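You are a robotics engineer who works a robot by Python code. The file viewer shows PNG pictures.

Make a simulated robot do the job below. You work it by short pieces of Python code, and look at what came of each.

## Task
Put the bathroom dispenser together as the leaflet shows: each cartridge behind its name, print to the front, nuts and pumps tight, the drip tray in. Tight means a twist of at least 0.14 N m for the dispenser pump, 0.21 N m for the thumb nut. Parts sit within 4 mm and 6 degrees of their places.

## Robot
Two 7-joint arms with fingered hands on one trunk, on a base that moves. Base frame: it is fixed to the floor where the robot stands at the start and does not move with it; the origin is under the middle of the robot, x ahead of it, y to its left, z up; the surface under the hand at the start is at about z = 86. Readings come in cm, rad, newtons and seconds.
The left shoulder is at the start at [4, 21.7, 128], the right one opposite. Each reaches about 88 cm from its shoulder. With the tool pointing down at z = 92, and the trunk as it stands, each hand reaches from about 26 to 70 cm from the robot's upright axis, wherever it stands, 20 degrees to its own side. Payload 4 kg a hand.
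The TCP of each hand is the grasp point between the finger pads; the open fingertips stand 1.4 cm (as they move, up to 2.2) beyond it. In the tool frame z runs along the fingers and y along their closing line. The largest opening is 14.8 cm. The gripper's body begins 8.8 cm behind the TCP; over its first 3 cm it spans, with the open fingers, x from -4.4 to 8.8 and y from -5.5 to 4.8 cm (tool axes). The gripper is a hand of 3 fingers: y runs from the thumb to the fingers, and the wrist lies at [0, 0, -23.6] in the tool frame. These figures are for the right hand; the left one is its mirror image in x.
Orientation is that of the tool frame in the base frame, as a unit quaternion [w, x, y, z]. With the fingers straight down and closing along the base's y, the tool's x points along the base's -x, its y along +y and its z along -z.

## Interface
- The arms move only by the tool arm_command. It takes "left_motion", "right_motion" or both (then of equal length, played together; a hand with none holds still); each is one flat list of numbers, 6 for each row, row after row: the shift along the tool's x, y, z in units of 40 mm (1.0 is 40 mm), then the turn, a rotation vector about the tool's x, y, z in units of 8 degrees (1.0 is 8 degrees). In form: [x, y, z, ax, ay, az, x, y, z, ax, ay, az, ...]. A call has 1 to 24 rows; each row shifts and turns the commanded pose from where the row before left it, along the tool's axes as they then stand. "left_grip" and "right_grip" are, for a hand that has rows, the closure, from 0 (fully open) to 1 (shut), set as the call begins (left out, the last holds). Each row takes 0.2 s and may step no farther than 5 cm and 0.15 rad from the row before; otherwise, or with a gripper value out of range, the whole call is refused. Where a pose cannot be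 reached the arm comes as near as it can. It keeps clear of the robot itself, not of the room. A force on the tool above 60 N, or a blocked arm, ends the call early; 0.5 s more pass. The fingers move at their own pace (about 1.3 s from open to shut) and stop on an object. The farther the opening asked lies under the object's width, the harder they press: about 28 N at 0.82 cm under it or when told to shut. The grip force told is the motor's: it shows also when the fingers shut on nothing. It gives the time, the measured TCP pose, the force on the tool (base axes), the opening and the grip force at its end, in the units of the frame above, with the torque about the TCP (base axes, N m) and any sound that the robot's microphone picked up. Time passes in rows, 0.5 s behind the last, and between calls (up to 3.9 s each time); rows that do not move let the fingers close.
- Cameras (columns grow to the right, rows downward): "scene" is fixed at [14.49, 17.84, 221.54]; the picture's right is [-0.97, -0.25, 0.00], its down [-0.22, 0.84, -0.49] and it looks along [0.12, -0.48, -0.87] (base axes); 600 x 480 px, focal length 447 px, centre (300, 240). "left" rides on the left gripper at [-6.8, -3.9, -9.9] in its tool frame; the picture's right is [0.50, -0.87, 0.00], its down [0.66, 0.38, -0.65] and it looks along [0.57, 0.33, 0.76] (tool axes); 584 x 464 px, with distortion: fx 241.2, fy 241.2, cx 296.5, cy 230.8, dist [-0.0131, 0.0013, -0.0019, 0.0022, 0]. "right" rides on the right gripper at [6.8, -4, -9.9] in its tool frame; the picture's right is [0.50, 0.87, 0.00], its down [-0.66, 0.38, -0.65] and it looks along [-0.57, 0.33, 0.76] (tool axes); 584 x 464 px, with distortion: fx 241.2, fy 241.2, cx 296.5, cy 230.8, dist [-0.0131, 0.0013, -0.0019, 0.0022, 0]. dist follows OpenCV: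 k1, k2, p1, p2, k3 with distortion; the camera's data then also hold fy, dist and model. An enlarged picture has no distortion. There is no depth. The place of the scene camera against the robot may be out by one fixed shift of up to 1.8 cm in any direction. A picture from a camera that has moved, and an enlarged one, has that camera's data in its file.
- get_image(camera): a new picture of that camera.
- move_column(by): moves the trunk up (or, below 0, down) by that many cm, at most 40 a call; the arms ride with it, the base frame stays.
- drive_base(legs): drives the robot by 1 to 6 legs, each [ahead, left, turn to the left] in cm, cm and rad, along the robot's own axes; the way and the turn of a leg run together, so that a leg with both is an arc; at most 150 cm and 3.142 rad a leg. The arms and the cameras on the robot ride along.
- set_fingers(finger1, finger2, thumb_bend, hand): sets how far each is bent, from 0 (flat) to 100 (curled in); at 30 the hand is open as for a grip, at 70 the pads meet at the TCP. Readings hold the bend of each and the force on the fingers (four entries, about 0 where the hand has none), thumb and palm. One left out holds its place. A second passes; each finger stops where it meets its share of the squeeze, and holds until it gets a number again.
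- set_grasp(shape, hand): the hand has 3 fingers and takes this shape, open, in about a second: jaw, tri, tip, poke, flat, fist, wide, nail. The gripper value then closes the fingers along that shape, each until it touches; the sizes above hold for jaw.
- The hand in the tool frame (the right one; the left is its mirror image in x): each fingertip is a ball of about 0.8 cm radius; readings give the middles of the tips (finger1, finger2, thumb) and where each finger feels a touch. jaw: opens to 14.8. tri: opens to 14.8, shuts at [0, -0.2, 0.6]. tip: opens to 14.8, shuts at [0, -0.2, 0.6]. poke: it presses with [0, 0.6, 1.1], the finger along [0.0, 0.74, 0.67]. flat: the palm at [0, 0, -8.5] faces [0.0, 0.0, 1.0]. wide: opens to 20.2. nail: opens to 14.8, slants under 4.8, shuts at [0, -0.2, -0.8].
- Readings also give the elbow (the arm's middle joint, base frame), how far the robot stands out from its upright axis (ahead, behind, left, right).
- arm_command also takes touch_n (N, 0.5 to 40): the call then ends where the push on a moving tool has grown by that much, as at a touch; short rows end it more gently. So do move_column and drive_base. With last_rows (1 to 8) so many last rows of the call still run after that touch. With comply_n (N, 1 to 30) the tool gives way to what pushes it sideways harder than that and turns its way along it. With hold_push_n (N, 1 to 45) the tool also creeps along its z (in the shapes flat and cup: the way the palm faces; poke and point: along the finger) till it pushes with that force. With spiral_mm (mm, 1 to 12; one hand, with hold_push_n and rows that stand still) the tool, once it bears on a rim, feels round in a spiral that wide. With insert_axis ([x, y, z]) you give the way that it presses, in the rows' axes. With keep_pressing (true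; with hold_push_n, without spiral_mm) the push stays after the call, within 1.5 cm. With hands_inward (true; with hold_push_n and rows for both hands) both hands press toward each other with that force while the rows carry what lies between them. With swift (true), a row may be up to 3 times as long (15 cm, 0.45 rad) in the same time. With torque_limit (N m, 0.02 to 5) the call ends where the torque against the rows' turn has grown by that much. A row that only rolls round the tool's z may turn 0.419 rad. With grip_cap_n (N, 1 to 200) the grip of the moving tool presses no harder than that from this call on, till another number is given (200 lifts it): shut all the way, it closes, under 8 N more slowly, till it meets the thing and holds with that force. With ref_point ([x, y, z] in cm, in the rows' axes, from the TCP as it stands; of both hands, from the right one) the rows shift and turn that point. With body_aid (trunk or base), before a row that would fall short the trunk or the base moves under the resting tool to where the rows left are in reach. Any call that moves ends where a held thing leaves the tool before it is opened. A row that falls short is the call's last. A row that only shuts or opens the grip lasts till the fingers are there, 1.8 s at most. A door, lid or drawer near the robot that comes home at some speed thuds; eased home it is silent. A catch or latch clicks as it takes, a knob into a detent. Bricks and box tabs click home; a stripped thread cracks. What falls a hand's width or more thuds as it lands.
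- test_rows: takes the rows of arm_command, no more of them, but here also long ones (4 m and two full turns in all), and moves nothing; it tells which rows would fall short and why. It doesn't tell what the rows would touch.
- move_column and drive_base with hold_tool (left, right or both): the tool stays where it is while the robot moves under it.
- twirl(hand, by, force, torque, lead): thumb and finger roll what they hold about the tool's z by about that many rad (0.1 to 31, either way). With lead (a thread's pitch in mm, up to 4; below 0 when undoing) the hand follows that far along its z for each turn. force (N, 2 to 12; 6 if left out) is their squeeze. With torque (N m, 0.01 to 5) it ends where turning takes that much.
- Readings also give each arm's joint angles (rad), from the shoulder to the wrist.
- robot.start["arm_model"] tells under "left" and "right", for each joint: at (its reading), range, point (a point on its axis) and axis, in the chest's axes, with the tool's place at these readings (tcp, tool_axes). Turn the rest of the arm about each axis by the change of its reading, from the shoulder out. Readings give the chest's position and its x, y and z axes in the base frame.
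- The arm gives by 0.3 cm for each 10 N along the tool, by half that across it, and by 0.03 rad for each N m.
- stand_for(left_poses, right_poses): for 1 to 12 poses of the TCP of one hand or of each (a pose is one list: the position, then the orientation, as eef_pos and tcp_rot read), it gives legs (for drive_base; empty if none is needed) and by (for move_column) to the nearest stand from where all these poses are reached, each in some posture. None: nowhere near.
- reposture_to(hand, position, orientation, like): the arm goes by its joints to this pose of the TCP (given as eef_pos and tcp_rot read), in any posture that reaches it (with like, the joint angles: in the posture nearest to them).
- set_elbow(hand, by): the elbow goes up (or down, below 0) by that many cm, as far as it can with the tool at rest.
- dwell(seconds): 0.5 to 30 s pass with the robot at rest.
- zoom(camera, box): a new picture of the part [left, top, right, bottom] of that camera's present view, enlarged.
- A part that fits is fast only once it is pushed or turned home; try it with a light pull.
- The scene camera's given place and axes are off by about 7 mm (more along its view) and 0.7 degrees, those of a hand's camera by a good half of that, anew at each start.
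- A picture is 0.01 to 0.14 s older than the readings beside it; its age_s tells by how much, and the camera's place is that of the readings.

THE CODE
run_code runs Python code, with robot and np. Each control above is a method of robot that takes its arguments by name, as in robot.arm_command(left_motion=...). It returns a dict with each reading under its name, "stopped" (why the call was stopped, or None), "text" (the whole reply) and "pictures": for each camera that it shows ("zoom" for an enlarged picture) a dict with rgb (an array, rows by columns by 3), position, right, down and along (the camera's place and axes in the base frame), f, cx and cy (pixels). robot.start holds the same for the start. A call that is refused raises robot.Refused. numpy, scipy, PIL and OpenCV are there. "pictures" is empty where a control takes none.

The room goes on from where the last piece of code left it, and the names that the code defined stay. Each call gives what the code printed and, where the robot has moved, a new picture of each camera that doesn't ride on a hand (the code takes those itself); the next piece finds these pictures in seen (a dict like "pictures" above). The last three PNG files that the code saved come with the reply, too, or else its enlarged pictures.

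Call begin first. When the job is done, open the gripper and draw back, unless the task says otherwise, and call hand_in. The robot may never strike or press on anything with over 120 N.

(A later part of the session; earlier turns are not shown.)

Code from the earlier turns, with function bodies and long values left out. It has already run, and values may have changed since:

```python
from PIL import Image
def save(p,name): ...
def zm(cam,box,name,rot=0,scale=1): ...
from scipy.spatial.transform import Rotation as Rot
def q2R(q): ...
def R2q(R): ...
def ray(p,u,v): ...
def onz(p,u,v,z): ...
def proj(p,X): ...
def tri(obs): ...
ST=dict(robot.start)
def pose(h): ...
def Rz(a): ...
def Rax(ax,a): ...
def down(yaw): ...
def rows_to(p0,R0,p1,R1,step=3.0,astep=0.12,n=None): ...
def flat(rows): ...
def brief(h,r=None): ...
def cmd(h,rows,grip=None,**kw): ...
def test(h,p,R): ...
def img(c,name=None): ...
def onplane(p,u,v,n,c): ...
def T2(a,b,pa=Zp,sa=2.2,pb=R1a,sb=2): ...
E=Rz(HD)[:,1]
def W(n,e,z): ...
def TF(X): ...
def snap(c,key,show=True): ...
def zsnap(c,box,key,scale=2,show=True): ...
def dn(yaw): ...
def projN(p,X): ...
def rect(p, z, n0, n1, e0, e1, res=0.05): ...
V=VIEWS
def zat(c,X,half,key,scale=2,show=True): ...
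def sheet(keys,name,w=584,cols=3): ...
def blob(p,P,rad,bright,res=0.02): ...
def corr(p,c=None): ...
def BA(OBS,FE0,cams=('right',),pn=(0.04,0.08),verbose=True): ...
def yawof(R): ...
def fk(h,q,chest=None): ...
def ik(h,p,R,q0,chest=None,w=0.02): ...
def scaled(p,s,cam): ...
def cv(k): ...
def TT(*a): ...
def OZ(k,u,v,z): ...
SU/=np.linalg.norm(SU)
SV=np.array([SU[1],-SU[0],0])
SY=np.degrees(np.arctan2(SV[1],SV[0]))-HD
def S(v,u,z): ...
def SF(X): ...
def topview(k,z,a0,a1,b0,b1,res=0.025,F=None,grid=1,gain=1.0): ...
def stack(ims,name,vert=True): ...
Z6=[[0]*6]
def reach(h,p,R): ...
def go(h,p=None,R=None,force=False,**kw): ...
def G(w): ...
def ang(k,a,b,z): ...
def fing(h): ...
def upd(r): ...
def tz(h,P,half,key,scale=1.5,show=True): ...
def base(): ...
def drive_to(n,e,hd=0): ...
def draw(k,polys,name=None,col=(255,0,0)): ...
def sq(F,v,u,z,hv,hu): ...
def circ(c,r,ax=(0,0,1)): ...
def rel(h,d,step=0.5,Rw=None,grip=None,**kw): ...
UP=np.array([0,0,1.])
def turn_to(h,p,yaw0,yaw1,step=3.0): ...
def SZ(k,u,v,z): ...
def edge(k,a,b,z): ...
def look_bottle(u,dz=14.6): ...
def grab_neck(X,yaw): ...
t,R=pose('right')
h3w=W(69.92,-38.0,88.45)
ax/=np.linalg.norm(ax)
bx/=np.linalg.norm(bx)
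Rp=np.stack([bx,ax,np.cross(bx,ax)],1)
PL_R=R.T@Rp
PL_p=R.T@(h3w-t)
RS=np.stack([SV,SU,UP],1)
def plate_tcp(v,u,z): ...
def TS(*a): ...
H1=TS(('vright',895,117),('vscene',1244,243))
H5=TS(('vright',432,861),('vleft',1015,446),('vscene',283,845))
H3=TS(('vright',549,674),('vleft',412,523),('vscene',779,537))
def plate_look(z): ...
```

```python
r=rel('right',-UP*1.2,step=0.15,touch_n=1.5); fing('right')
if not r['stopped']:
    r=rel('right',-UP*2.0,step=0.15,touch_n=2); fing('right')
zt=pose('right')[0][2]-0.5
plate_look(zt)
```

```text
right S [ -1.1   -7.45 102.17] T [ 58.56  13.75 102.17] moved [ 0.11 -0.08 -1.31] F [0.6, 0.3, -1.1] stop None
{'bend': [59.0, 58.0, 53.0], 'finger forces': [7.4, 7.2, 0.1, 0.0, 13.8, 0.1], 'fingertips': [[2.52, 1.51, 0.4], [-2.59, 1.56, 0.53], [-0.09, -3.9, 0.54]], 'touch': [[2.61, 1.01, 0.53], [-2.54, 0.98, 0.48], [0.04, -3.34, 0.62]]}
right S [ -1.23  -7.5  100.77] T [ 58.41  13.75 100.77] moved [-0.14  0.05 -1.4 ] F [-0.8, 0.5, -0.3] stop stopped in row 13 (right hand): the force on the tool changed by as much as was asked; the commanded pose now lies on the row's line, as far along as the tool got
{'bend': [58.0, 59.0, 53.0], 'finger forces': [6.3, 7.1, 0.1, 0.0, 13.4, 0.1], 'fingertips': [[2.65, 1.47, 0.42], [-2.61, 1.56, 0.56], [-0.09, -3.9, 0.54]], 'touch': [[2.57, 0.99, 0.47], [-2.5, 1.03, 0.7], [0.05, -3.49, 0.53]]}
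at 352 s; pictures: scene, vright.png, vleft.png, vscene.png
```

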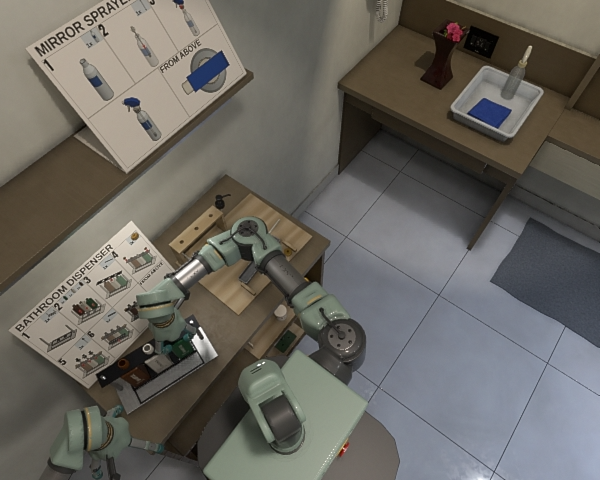

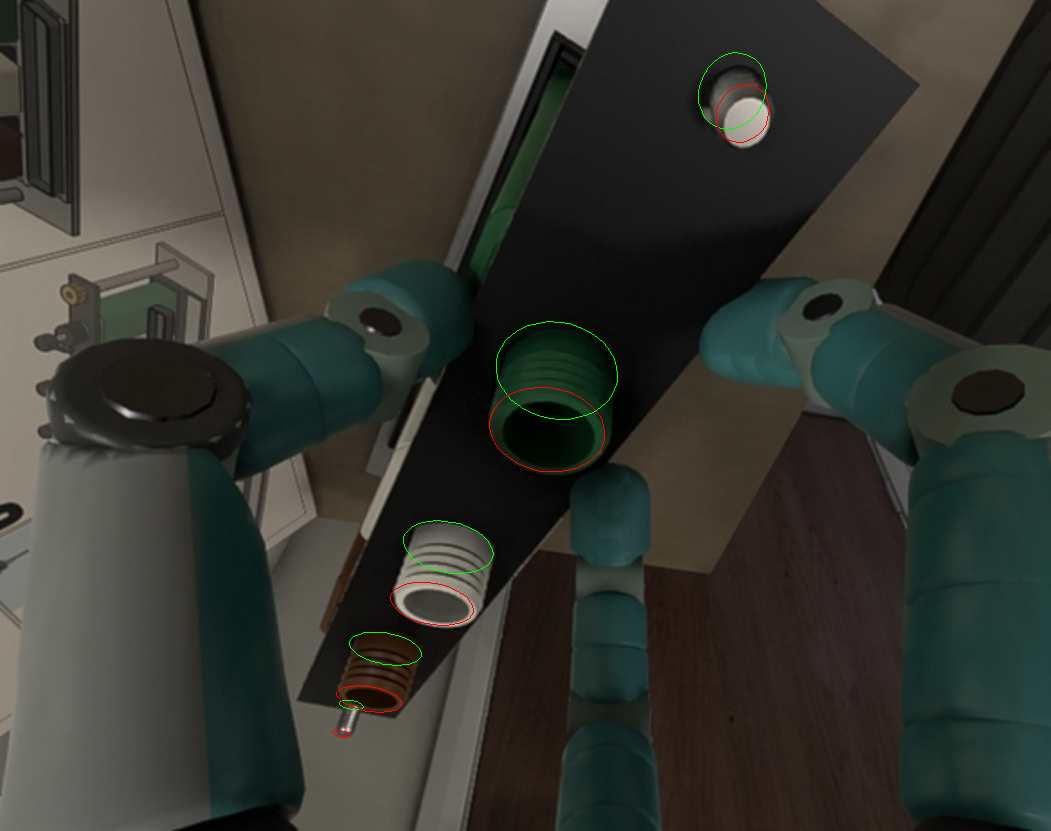

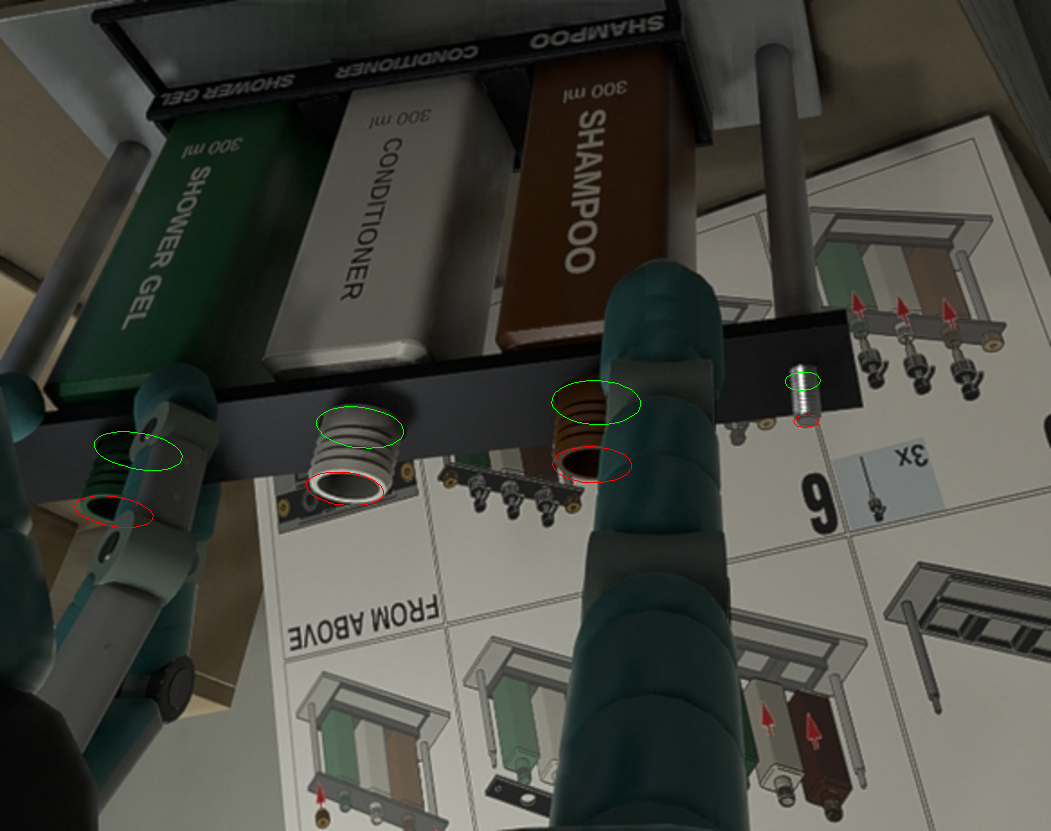

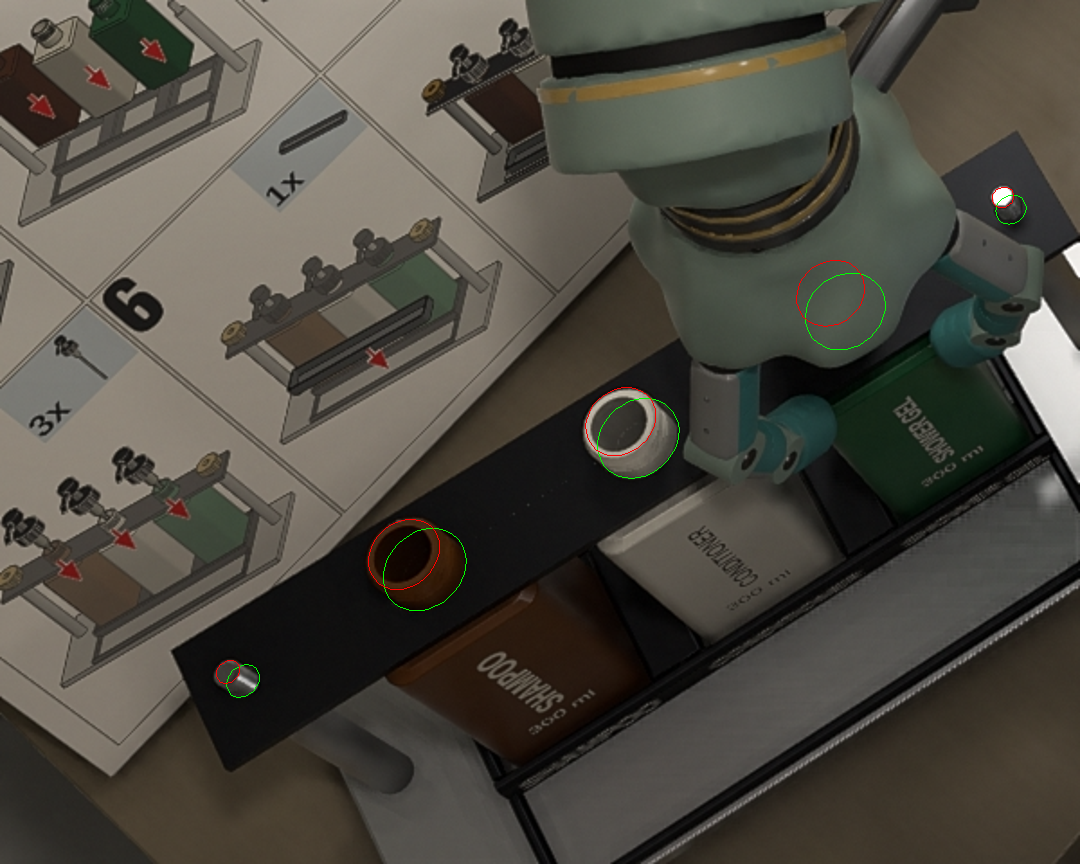

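```python
cmd('right',Z6*3,G(6.6)); cmd('right',Z6*3,G(8))
rel('right',UP*6,step=1.2)
go('right',S(-6,-4,112),dn(SY))
go('left',W(44,42,100),Rax(Rz(-45)@E,-25)@dn(165))
zat('left',S(0,3,99),130,'vleft',2.2,False); draw('vleft',[sq(S,0,0,99.9,2.2,15)])
```

```text
right S [ -1.04  -7.36 106.67] T [ 58.64  13.82 106.67] moved [ 0.03 -0.11  5.88] F [0.1, 0.3, -0.1] stop None
right p [ 57.79  -4.05 112.13] z [-0.  0. -1.] y [ 0.66  0.75 -0.  ] F [0.1, -0.3, 0.3] T [-0.02, -0.02, 0.0] w 7.93 gf 0.1 stop None
   err [-0.1   0.04  0.13] deg 0.27
Traceback (most recent call last):
  File "code72", line 5, in <module>
    go('left',W(44,42,100),Rax(Rz(-45)@E,-25)@dn(165))
    ~~^^^^^^^^^^^^^^^^^^^^^^^^^^^^^^^^^^^^^^^^^^^^^^^^
  File "code29", line 12, in go
    if not ok: raise RuntimeError(t)
               ^^^^^^^^^^^^^^^^^^^^^
RuntimeError: left hand would fall short: row 1, 2 (row 1: joint 4 at its end (1 is at the shoulder); short by 0.4 cm and 0.017 rad; the last pose is in reach with the trunk moved by -20.0 cm; with body_aid the robot looks for a place from which the rows are in reach)
left fingertips at the last pose, as now bent (base frame): [[49.0, 22.3, 97.6], [59.8, 14.7, 102.9], [62.1, 27.7, 97.7]]
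at 359 s; pictures: scene
```

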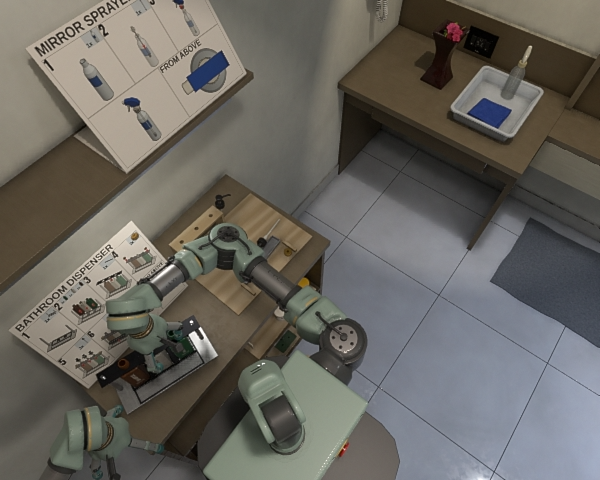

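```python
go('left',W(46,38,95),dn(178))
zat('left',S(0,2,99),150,'vleft',2.2,False); draw('vleft',[sq(S,0,0,99.9,2.2,15)])
```

```text
left p [57.2  17.3  94.99] z [ 0.    0.01 -1.  ] y [-0.42 -0.91 -0.01] F [-0.2, -0.4, 0.6] T [0.01, 0.02, 0.01] w 14.81 gf 0.1 stop None
   err [ 0.1  -0.   -0.01] deg 0.38
at 360 s; pictures: scene, vleft.png
```

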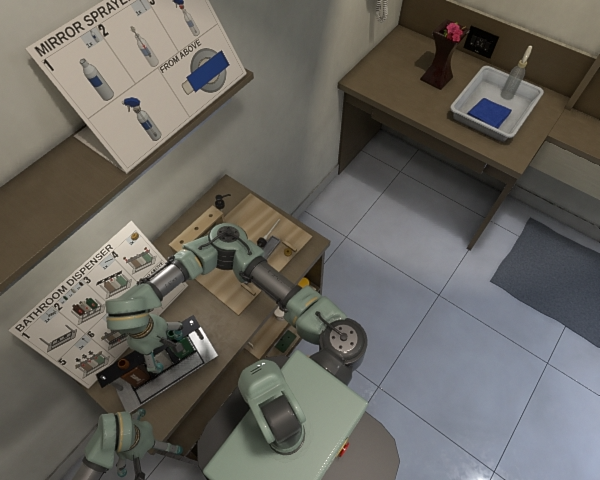

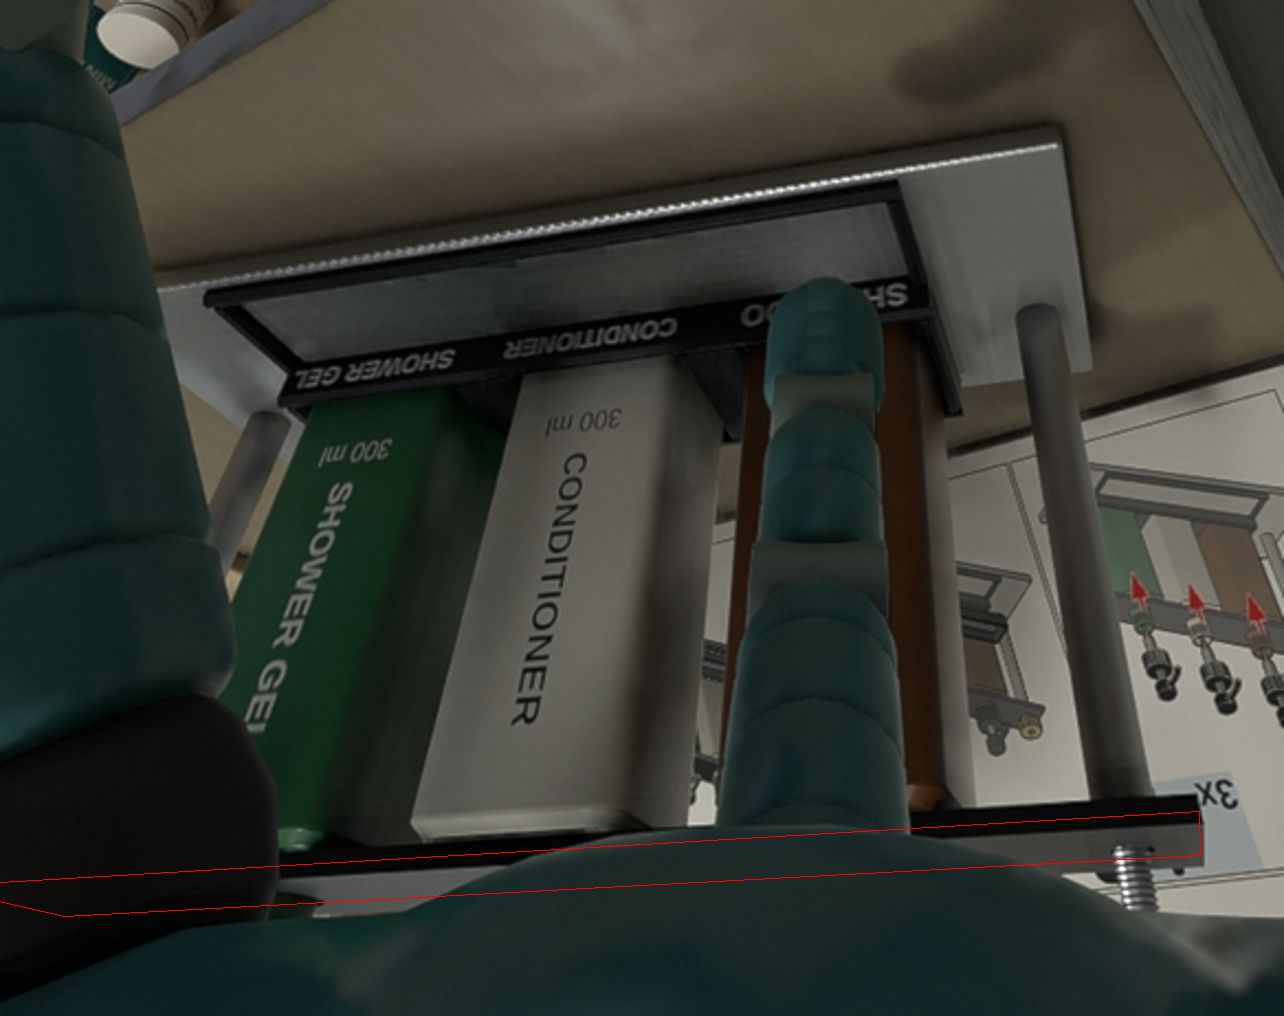

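```python
go('left',W(44,42,113),dn(190))
go('right',W(54,4,112),dn(60))
drive_to(10,-10)
upd(robot.set_grasp(shape='tip',hand='right'))
go('right',W(54.64,-32,100),dn(60),grip=G(7))
turn_to('right',W(54.64,-29,95),60,180)
zat('right',W(54.64,-32,88),70,'k1',1.6)
go('right',W(56,-28,94),dn(150))
zat('right',W(54.64,-32,88),70,'k2',1.6)
```

```text
left p [ 57.05  21.85 113.  ] z [-0.   -0.01 -1.  ] y [-0.22 -0.97  0.01] F [0.0, 0.4, 0.1] T [0.02, 0.01, 0.03] w 14.81 gf 0.0 stop None
   err [0.25 0.08 0.  ] deg 0.50
right p [ 51.26 -17.31 112.12] z [ 0. -0. -1.] y [-0.61  0.8  -0.  ] F [0.0, 0.0, -0.1] T [0.0, 0.0, 0.01] w 7.93 gf 0.0 stop None
   err [-0.1  -0.16  0.12] deg 0.17
base [ 9.85 -9.78 -0.39] None [49.4, 27.6, 57.9, 46.7]
right p [ 38.   -50.52  99.79] z [-0.  0. -1.] y [-0.6  0.8  0. ] F [0.9, -0.8, 0.4] T [-0.02, 0.01, -0.01] w 7.01 gf 0.1 stop None
   err [-0.06  0.09 -0.21] deg 0.19
right p [ 39.22 -47.84  95.08] z [ 0.  0. -1.] y [-0.38 -0.92 -0.  ] F [-0.1, -0.1, 0.5] T [-0.02, -0.07, -0.01] w 7.01 gf 0.1 stop None
   err [ 0.   -0.    0.08] deg 0.42
right p [ 40.97 -47.44  93.96] z [-0. -0. -1.] y [-0.8 -0.6  0. ] F [0.0, -0.3, 0.4] T [-0.02, -0.01, 0.03] w 7.01 gf 0.0 stop None
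   err [ 0.11  0.   -0.04] deg 0.32
at 376 s; pictures: scene, k1.png, k2.png
```

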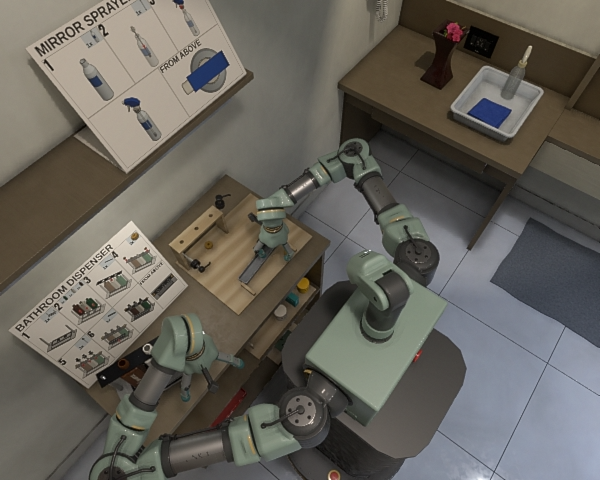

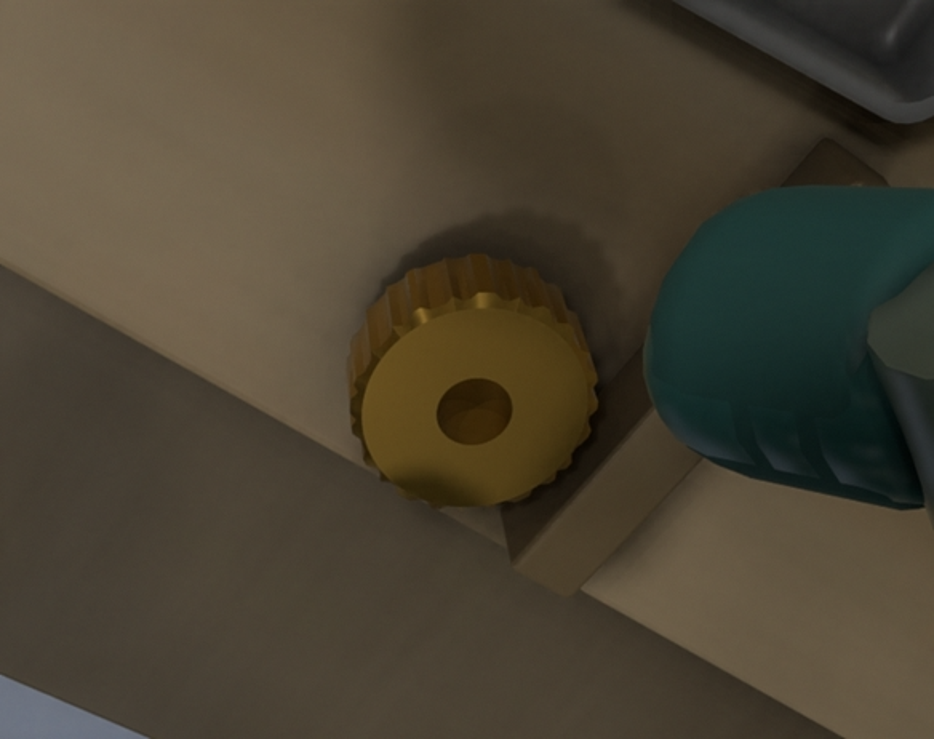

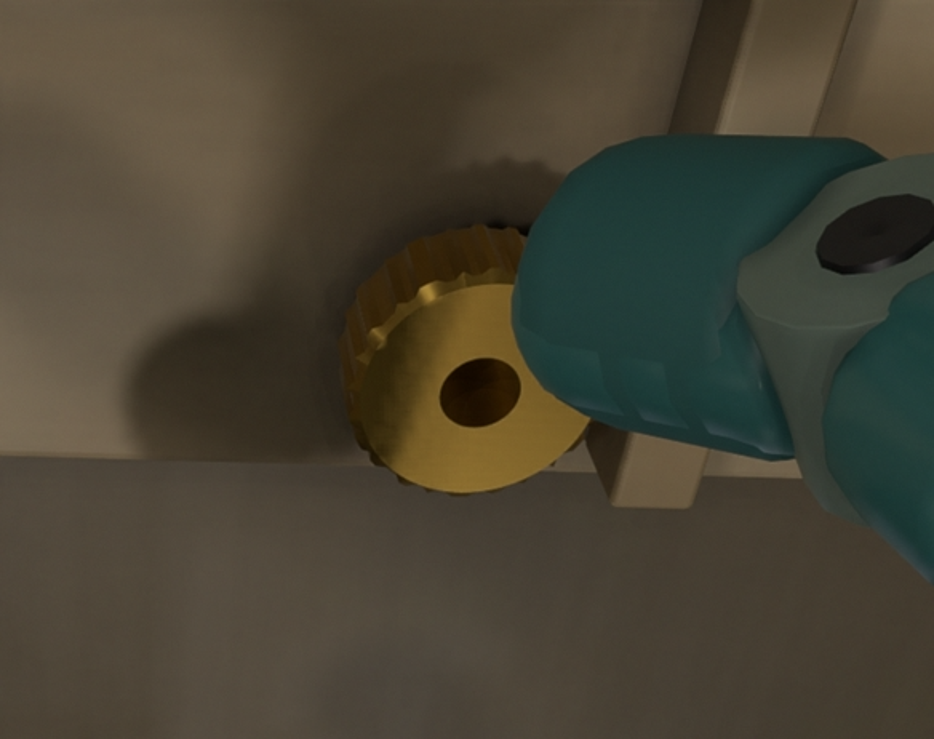

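```python
print(TT(('k1',474,411),('k2',480,392),('c4',955,120),('b3',255,194)))
print(OZ('k1',474,411,88.55),OZ('k2',480,392,88.55))
print('edge',OZ('k1',350,400,88.4),OZ('k1',598,400,88.4))
print('batten',TT(('k1',515,567),('k2',611,506)),TT(('k1',571,598),('k2',692,509)))
c=OZ('k1',474,411,88.55)
draw('k1',[circ(W(*c),1.4),circ(W(c[0],c[1],87.4),1.4),circ(W(*c),0.42)])
```

```text
(array([ 54.63, -31.99,  88.57]), array([0.16, 0.13, 0.01, 0.04]))
[ 54.45 -32.03  88.55] [ 54.77 -31.96  88.55]
edge [ 53.78 -30.76  88.4 ] [ 55.23 -33.26  88.4 ]
batten (array([ 52.58, -34.06,  87.77]), array([0.12, 0.12])) (array([ 52.48, -35.08,  87.68]), array([0.1, 0.1]))
at 376 s; pictures: k1.png
```

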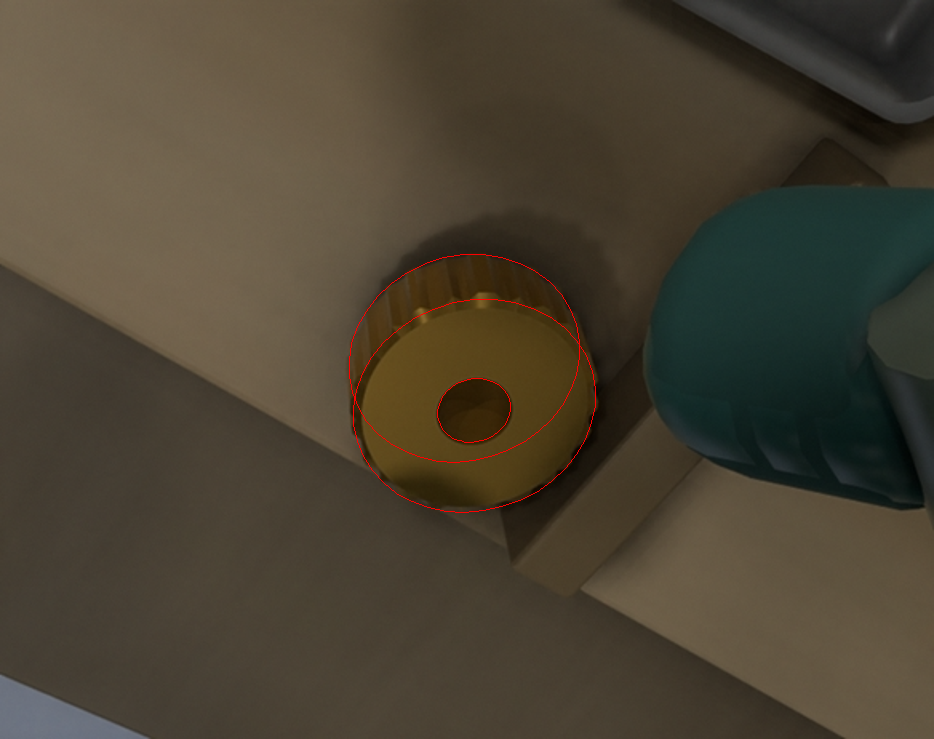

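```python
def settle(h,p,R,tol=0.08,n=2,**kw):
    for i in range(n):
        p0,R0=pose(h)
        if np.linalg.norm(p0-p)<tol: break
        r=go(h,p,R,quiet=True,step=0.5,**kw)
        if r['stopped']: break
    print('at',TF(pose(h)[0]),'S',SF(pose(h)[0]),'want',TF(np.array(p)),ST['stopped'])
go('right',W(54.63,-31.75,92),dn(180),grip=G(3.9))
go('right',W(54.63,-31.75,90.4),dn(180),step=1); settle('right',W(54.63,-31.75,90.4),dn(180))
zat('right',W(54.64,-32,88),90,'k1',1.2,False); draw('k1',[circ(W(54.63,-32,88.55),1.4)])
```

```text
right p [ 38.27 -50.43  92.  ] z [ 0.01  0.   -1.  ] y [-0.39 -0.92 -0.  ] F [0.1, 0.5, -0.1] T [0.0, 0.0, -0.02] w 3.69 gf 0.1 stop None
   err [ 0.12 -0.06  0.  ] deg 0.47
right p [ 38.08 -50.45  90.6 ] z [-0. -0. -1.] y [-0.39 -0.92  0.  ] F [-0.1, -0.1, -0.4] T [0.04, 0.02, -0.01] w 3.95 gf 0.1 stop None
   err [-0.07 -0.08  0.2 ] deg 0.26
at [ 54.5  -31.68  90.39] S [  9.3  -51.87  90.39] want [ 54.63 -31.75  90.4 ] None
at 380 s; pictures: scene, k1.png
```

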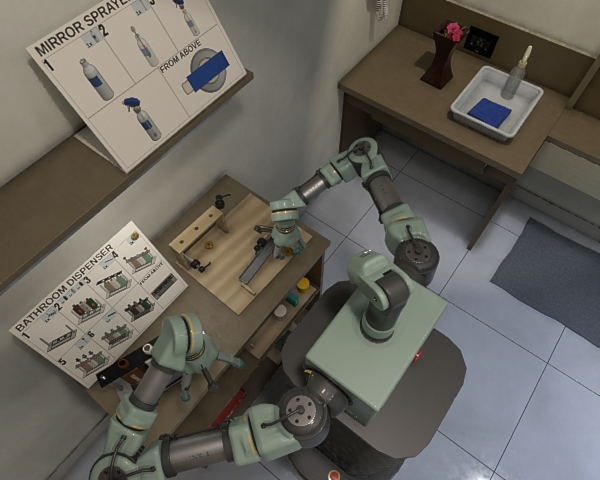

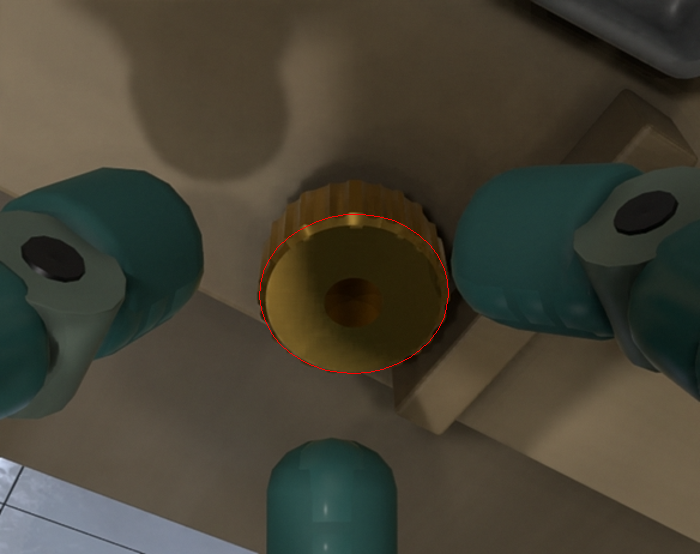

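```python
r=rel('right',W(0.08,-0.05,-1.8),step=0.2,touch_n=2); fing('right')
cmd('right',Z6*3,G(3.0),grip_cap_n=7)
cmd('right',Z6*4,1.0,grip_cap_n=10); fing('right'); brief('right')
NUTG=pose('right')
rel('right',UP*3,step=0.6)
upd(robot.dwell(seconds=1)); print(ST['right_mean force']); fing('right')
tz('right',[0,0,0.5],70,'m0',1.5)
```

```text
right S [  9.54 -51.98  88.64] T [ 54.69 -31.86  88.64] moved [ 0.11 -0.24 -1.75] F [0.3, 1.1, 0.9] stop None
{'bend': [60.0, 60.0, 59.0], 'finger forces': [1.9, 0.1, 0.1, 0.1, 0.0, 0.1], 'fingertips': [[2.29, 1.18, 0.59], [-2.35, 1.39, 0.56], [-0.02, -2.82, 0.59]], 'touch': [[2.87, 2.17, 0.32], None, None]}
{'bend': [66.0, 65.0, 62.0], 'finger forces': [5.5, 5.9, 0.1, 0.0, 4.5, 0.1], 'fingertips': [[1.61, 0.71, 0.46], [-1.78, 0.89, 0.41], [-0.02, -1.94, 0.45]], 'touch': [[0.97, 0.71, 0.38], [-1.28, 0.71, 0.43], [-0.17, -1.39, 0.42]]}
right p [ 38.05 -50.57  88.55] z [ 0.01  0.   -1.  ] y [-0.39 -0.92 -0.  ] F [0.3, 0.0, -0.1] T [-0.02, 0.01, 0.0] w 3.12 gf 9.7 stop None
right S [  9.38 -52.19  91.42] T [ 54.48 -32.02  91.42] moved [-0.15  0.01  2.87] F [0.3, -0.1, -0.6] stop None
[-0.21, -0.17, -0.81]
{'bend': [66.0, 65.0, 62.0], 'finger forces': [6.0, 6.7, 0.1, 0.1, 4.4, 0.0], 'fingertips': [[1.56, 0.82, 0.38], [-1.69, 0.99, 0.33], [-0.02, -1.94, 0.45]], 'touch': [[1.0, 0.71, 0.45], [-1.22, 0.7, 0.33], [-0.22, -1.43, 0.45]]}
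at 387 s; pictures: scene, m0.png
```

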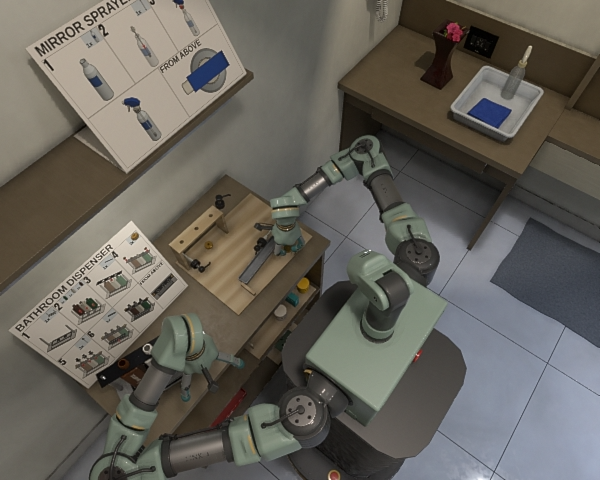

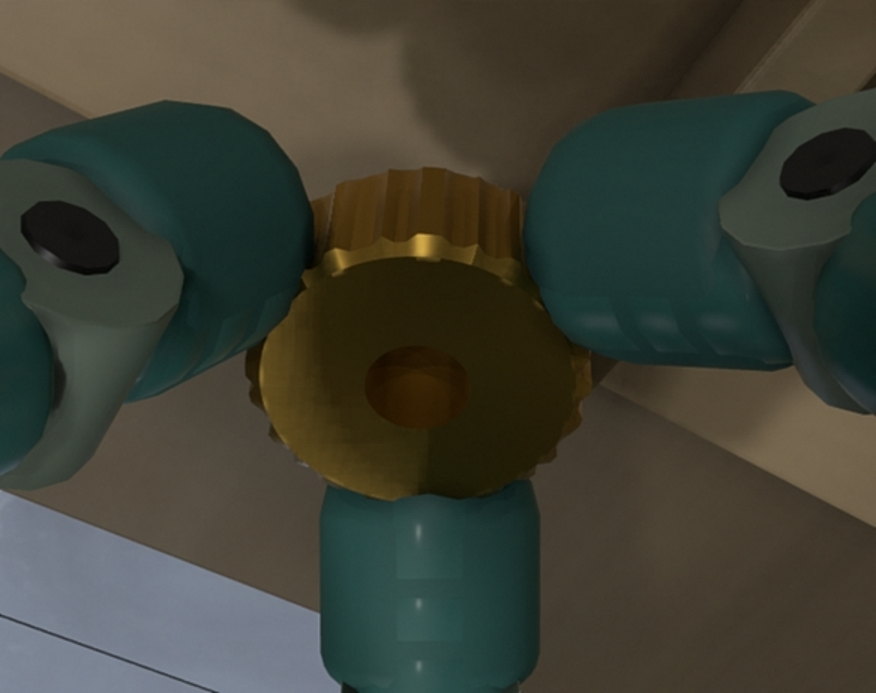

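```python
def intool(k,u,v,z):
    p=cv(k); t,Rt=p['tcp']; o,d=ray(p,u,v); o=Rt.T@(o-t); d=Rt.T@d; return o+d*(z-o[2])/d[2]
NO=intool('m0',416,387,0.0); print(NO)
go('right',W(54,-26,110),dn(180))
turn_to('right',W(54,-18,110),180,265)
drive_to(12,12)
print(ST['text'].split('\n')[-7:])
def nut_tcp(u,zbot,yaw,v=0):
    R=dn(yaw); return S(v,u,zbot)-R@np.array([NO[0],NO[1],1.65]),R
go('right',*nut_tcp(-13.5,105,265)); 
go('right',*nut_tcp(-13.5,102.2,265),step=1); settle('right',*nut_tcp(-13.5,102.2,265))
print([l for l in ST['text'].split('\n') if 'allow' in l])
go('left',W(44,26,106),dn(160))
def nut_look(u,half=45):
    zb=pose('right')[0][2]-1.65
    ov=[circ(S(0,u,101.45),0.35),(circ(S(0,u,zb+1.65),1.4),(0,255,0)),(circ(S(0,u,zb+1.65),0.42),(0,255,0)),(circ(S(0,u,zb),0.8),(0,255,255))]
    zat('right',S(0,u,zb+1),70,'vright',1.3,False); draw('vright',ov,'_a.jpg')
    zat('left',S(0,u,zb),half,'vleft',1.3,False); draw('vleft',ov,'_b.jpg')
    stack([Image.open('_a.jpg'),Image.open('_b.jpg').rotate(180)],'v.png',False)
nut_look(-13.5)
```

```text
[-0.08 -0.18  0.  ]
right p [ 39.81 -44.57 110.13] z [-0.  0. -1.] y [-0.38 -0.92  0.  ] F [-0.6, 0.2, -0.9] T [0.01, -0.05, -0.02] w 3.05 gf 10.6 stop None
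   err [0.03 0.25 0.13] deg 0.15
right p [ 42.99 -37.55 109.91] z [ 0.   -0.01 -1.  ] y [ 0.89 -0.46  0.01] F [-0.3, -0.1, -0.8] T [-0.01, 0.01, 0.01] w 3.04 gf 10.4 stop None
   err [ 0.12 -0.11 -0.09] deg 0.36
base [11.64 11.93 -0.1 ] None [50.6, 27.6, 58.0, 41.1]
['right_joint angles: [1.911, 0.436, -1.831, 1.911, -1.813, 1.639, -2.143]', 'right_elbow: [35.96, -40.04, 138.58]', 'trunk travel left (down, up): [-44.8, 5.7]', 'robot x, y, heading: [15.34, 6.52, -0.398]', 'stands out: [50.6, 27.6, 58.0, 41.1]', 'chest position: [15.89, 6.05, 127.85]', 'chest axes: [[0.9219, -0.3873, -0.0042], [0.3873, 0.9219, 0.0], [0.0039, -0.0017, 1.0]]']
right p [ 56.34 -15.16 106.62] z [-0.  0. -1.] y [ 0.89 -0.46 -0.  ] F [0.1, -0.4, -0.4] T [0.03, 0.02, 0.02] w 3.06 gf 9.5 stop None
   err [-0.05  0.05 -0.03] deg 0.25
right p [ 56.31 -15.07 104.09] z [-0.   -0.01 -1.  ] y [ 0.88 -0.47 -0.  ] F [0.0, 0.3, -0.5] T [-0.02, 0.0, -0.01] w 3.07 gf 10.0 stop None
   err [-0.08  0.14  0.24] deg 0.53
at [ 57.9    7.72 103.79] S [  0.17 -13.38 103.79] want [ 57.89   7.73 103.85] None
["right joints allow a turn about the tool's z of: [5.585, -0.873]"]
left p [ 50.58   7.09 106.04] z [ 0.  0. -1.] y [-0.68 -0.74 -0.  ] F [1.2, 0.1, -0.8] T [-0.02, 0.03, 0.0] w 14.81 gf 0.1 stop None
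   err [-0.05  0.08  0.04] deg 0.17
at 401 s; pictures: scene, v.png
```

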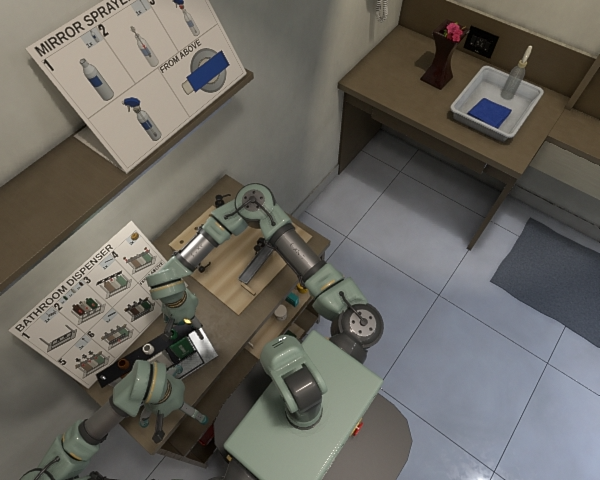

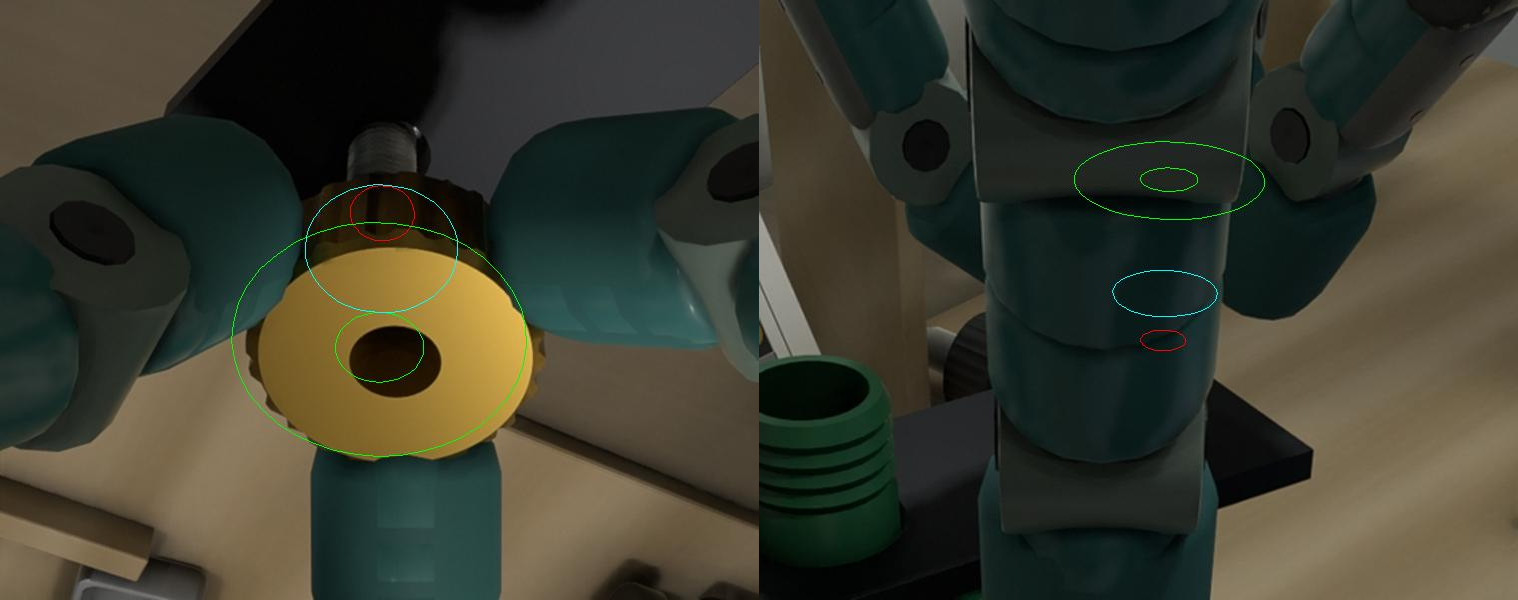

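```python
NO=intool('vright',395,361,0.0); print(NO)
go('left',W(44,26,102),dn(178))
settle('right',*nut_tcp(-13.5,101.9,265))
nut_look(-13.5)
```

```text
[-0.28  0.05  0.  ]
left p [ 50.59   6.93 101.93] z [-0.  0. -1.] y [-0.42 -0.91  0.  ] F [-0.1, -0.8, -0.4] T [-0.01, 0.03, 0.0] w 14.81 gf 0.0 stop None
   err [-0.04 -0.08 -0.07] deg 0.44
at [ 57.71   8.03 103.76] S [ -0.11 -13.15 103.76] want [ 57.68   7.95 103.55] None
at 403 s; pictures: scene, v.png
```

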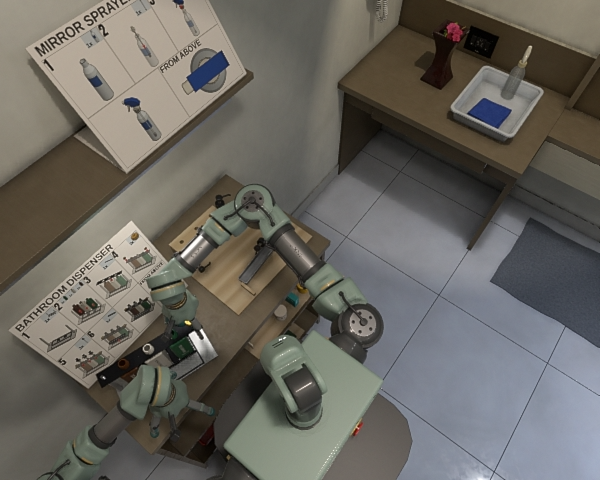

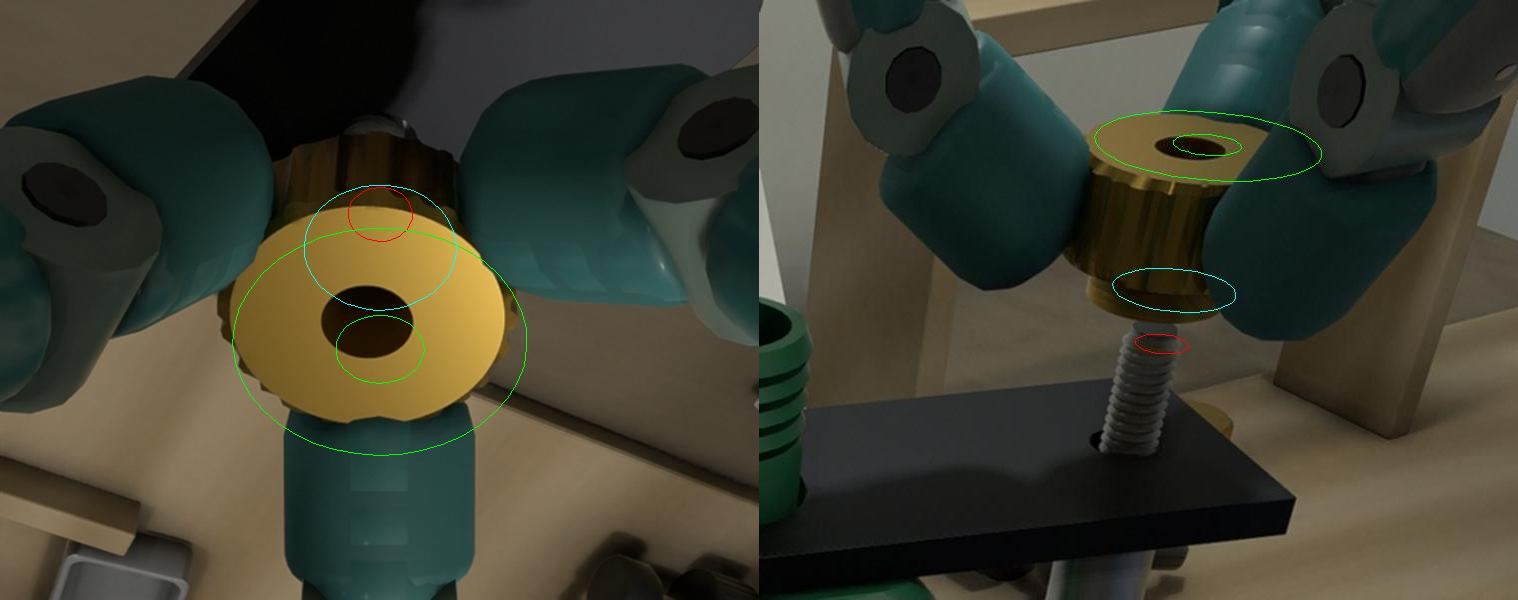

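```python
print(SF(pose('right')[0]))
for i in range(2):
    upd(robot.dwell(seconds=0.6)); t,R=pose('right'); r=robot.get_image(camera='right'); p=r['pictures']['right']
    print(SF(t),ST['right_tcp_rot'],R.T@(p['position']-t),np.round(R.T@p['along'],4).tolist(),[k for k in r])
for k in ['vright','m0','k1','c0','c3','n1']:
    p=V[k]; t,R=p['tcp']; print(k,R.T@(p['position']-t),np.round(R.T@p['along'],4).tolist(),np.round(R.T@p['right'],4).tolist())
rel('right',UP*0.3)
for i in range(3):
    upd(robot.dwell(seconds=0.5)); print(SF(pose('right')[0]),ST['right_tcp_rot'])
```

```text
[ -0.11 -13.15 103.76]
[ -0.11 -13.16 103.76] [-0.002, 0.857, 0.515, 0.0] [ 6.74 -4.07 -9.81] [-0.5662, 0.3277, 0.7563] ['stopped', 'text', 'taken', 'pictures']
[ -0.11 -13.16 103.76] [-0.002, 0.857, 0.515, 0.0] [ 6.74 -4.07 -9.81] [-0.5662, 0.3278, 0.7562] ['stopped', 'text', 'taken', 'pictures']
vright [ 6.74 -4.06 -9.83] [-0.5655, 0.3269, 0.7572] [0.501, 0.8654, 0.0006]
m0 [  7.02  -4.11 -10.03] [-0.5682, 0.3287, 0.7544] [0.5003, 0.8658, -0.0004]
k1 [  6.91  -3.95 -10.  ] [-0.5679, 0.327, 0.7554] [0.4998, 0.8661, 0.0009]
c0 [ 6.73 -4.11 -9.99] [-0.5674, 0.3266, 0.7559] [0.5013, 0.8652, 0.0025]
c3 [  6.72  -3.98 -10.13] [-0.5665, 0.3275, 0.7561] [0.5001, 0.866, -0.0004]
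n1 [  6.76  -3.95 -10.1 ] [-0.5638, 0.3303, 0.757] [0.5027, 0.8644, -0.0028]
right S [ -0.12 -13.22 103.91] T [ 57.67   7.96 103.91] moved [-0.05 -0.04  0.15] F [-0.1, 0.3, -1.0] stop None
[ -0.12 -13.24 103.91] [-0.001, 0.857, 0.515, 0.0]
[ -0.13 -13.27 103.88] [-0.002, 0.857, 0.515, 0.0]
[ -0.13 -13.27 103.88] [-0.002, 0.857, 0.515, 0.0]
at 406 s; pictures: scene
```

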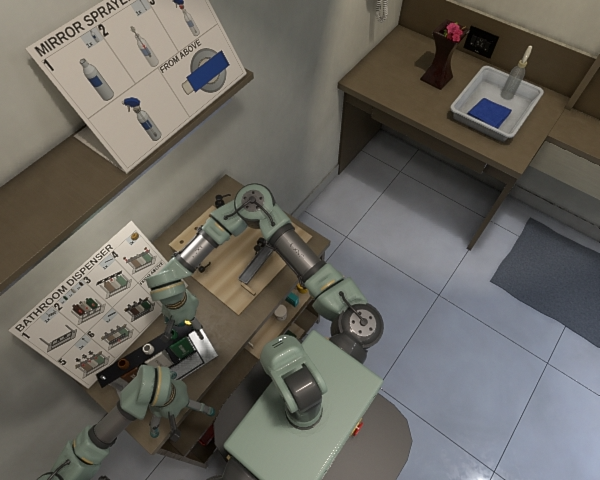

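```python
CT={}
for h in ['right','left']:
    ps=[];Rs=[]
    for k,p in V.items():
        if p.get('cam')==h and 'tcp' in p:
            t,R=p['tcp']; ps.append(R.T@(p['position']-t)); Rs.append(R.T@np.stack([p['right'],p['down'],p['along']],1))
    ps=np.array(ps); Rm=Rot.from_matrix(np.array(Rs)).mean().as_matrix()
    print(h,len(ps),np.round(ps.mean(0),3).tolist(),ps.std(0),np.round(Rm,4).tolist()); CT[h]=(ps.mean(0),Rm)
def pose_from(p):
    c,Rc=CT[p['cam']]; Rw=np.stack([p['right'],p['down'],p['along']],1); u,s,vt=np.linalg.svd(Rw); R=u@vt@Rc.T
    return p['position']-R@c,R
def fine(h):
    p=snap(h,'_f',False); t,R=pose_from(p); ST[h+'_eef_pos']=list(t); ST[h+'_tcp_rot']=R2q(R); return t,R
def intool(k,u,v,z):
    p=cv(k); t,Rt=pose_from(V[k]); o,d=ray(p,u,v); o=Rt.T@(o-t); d=Rt.T@d; return o+d*(z-o[2])/d[2]
print(intool('m0',416,387,0.0),intool('vright',367,321,0.0))
print(SF(pose('right')[0]),SF(fine('right')[0]))
def settle(h,p,R,tol=0.05,n=3,**kw):
    for i in range(n+1):
        p0,R0=fine(h); a=np.degrees(np.linalg.norm(Rot.from_matrix(R0.T@R).as_rotvec()))
        if (np.linalg.norm(p0-p)<tol and a<0.3) or i==n: break
        r=go(h,p,R,quiet=True,step=0.5,**kw)
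        if r['stopped']: break
    print('settled',i,'T',TF(pose(h)[0]),'S',SF(pose(h)[0]),'err',pose(h)[0]-p,'deg %.2f'%a,ST['stopped'])
NO=intool('vright',367,321,0.0)
settle('right',*nut_tcp(-13.5,102.0,265))
nut_look(-13.5)
```

```text
right 29 [6.884, -3.951, -9.963] [0.09 0.07 0.09] [[0.5001, -0.6555, -0.5659], [0.866, 0.3784, 0.327], [-0.0003, -0.6536, 0.7569]]
left 15 [-6.872, -3.948, -9.874] [0.05 0.08 0.06] [[0.4993, 0.6556, 0.5664], [-0.8664, 0.3782, 0.326], [-0.0005, -0.6536, 0.7569]]
[-0.12 -0.08  0.  ] [-0.08 -0.09  0.  ]
[ -0.13 -13.27 103.88] [ -0.12 -13.21 103.84]
settled 3 T [ 57.91   7.71 103.71] S [  0.18 -13.39 103.71] err [ 0.09 -0.06  0.06] deg 0.47 None
at 408 s; pictures: scene, v.png
```

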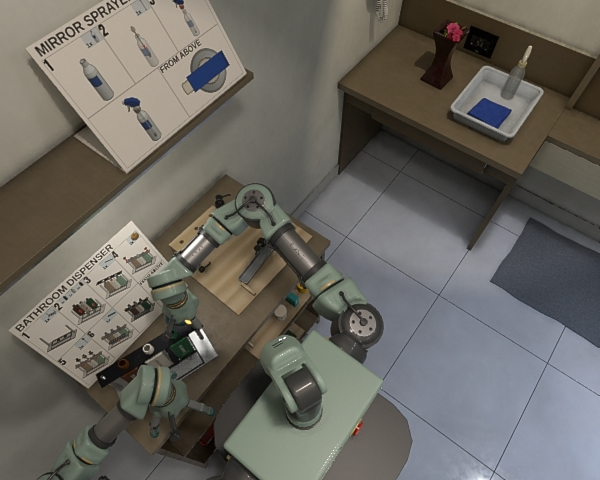

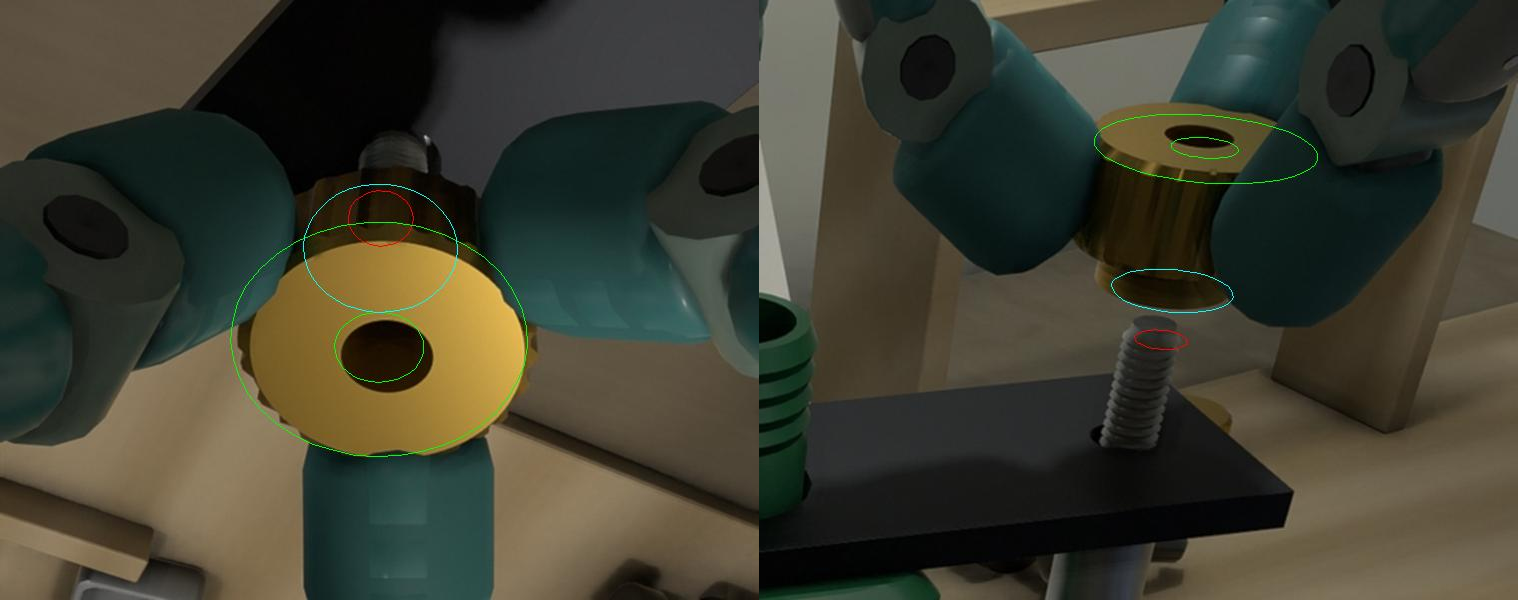

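```python
t,R=pose('right'); rel('right',V['vright']['right']*0.06)
r=rel('right',-UP*1.2,step=0.1,touch_n=2)
upd(robot.dwell(seconds=0.6)); print(ST['right_mean force'],SF(fine('right')[0]))
nut_look(-13.5)
```

```text
right S [  0.07 -13.49 103.7 ] T [ 57.77   7.65 103.7 ] moved [-0.15 -0.01 -0.01] F [-0.1, 0.4, -0.7] stop None
right S [ -0.02 -13.29 102.63] T [ 57.74   7.87 102.63] moved [ 0.06  0.22 -1.07] F [-0.8, -0.4, -0.3] stop None
[-0.44, -0.32, -0.76] [  0.01 -13.46 102.53]
at 412 s; pictures: scene, v.png
```

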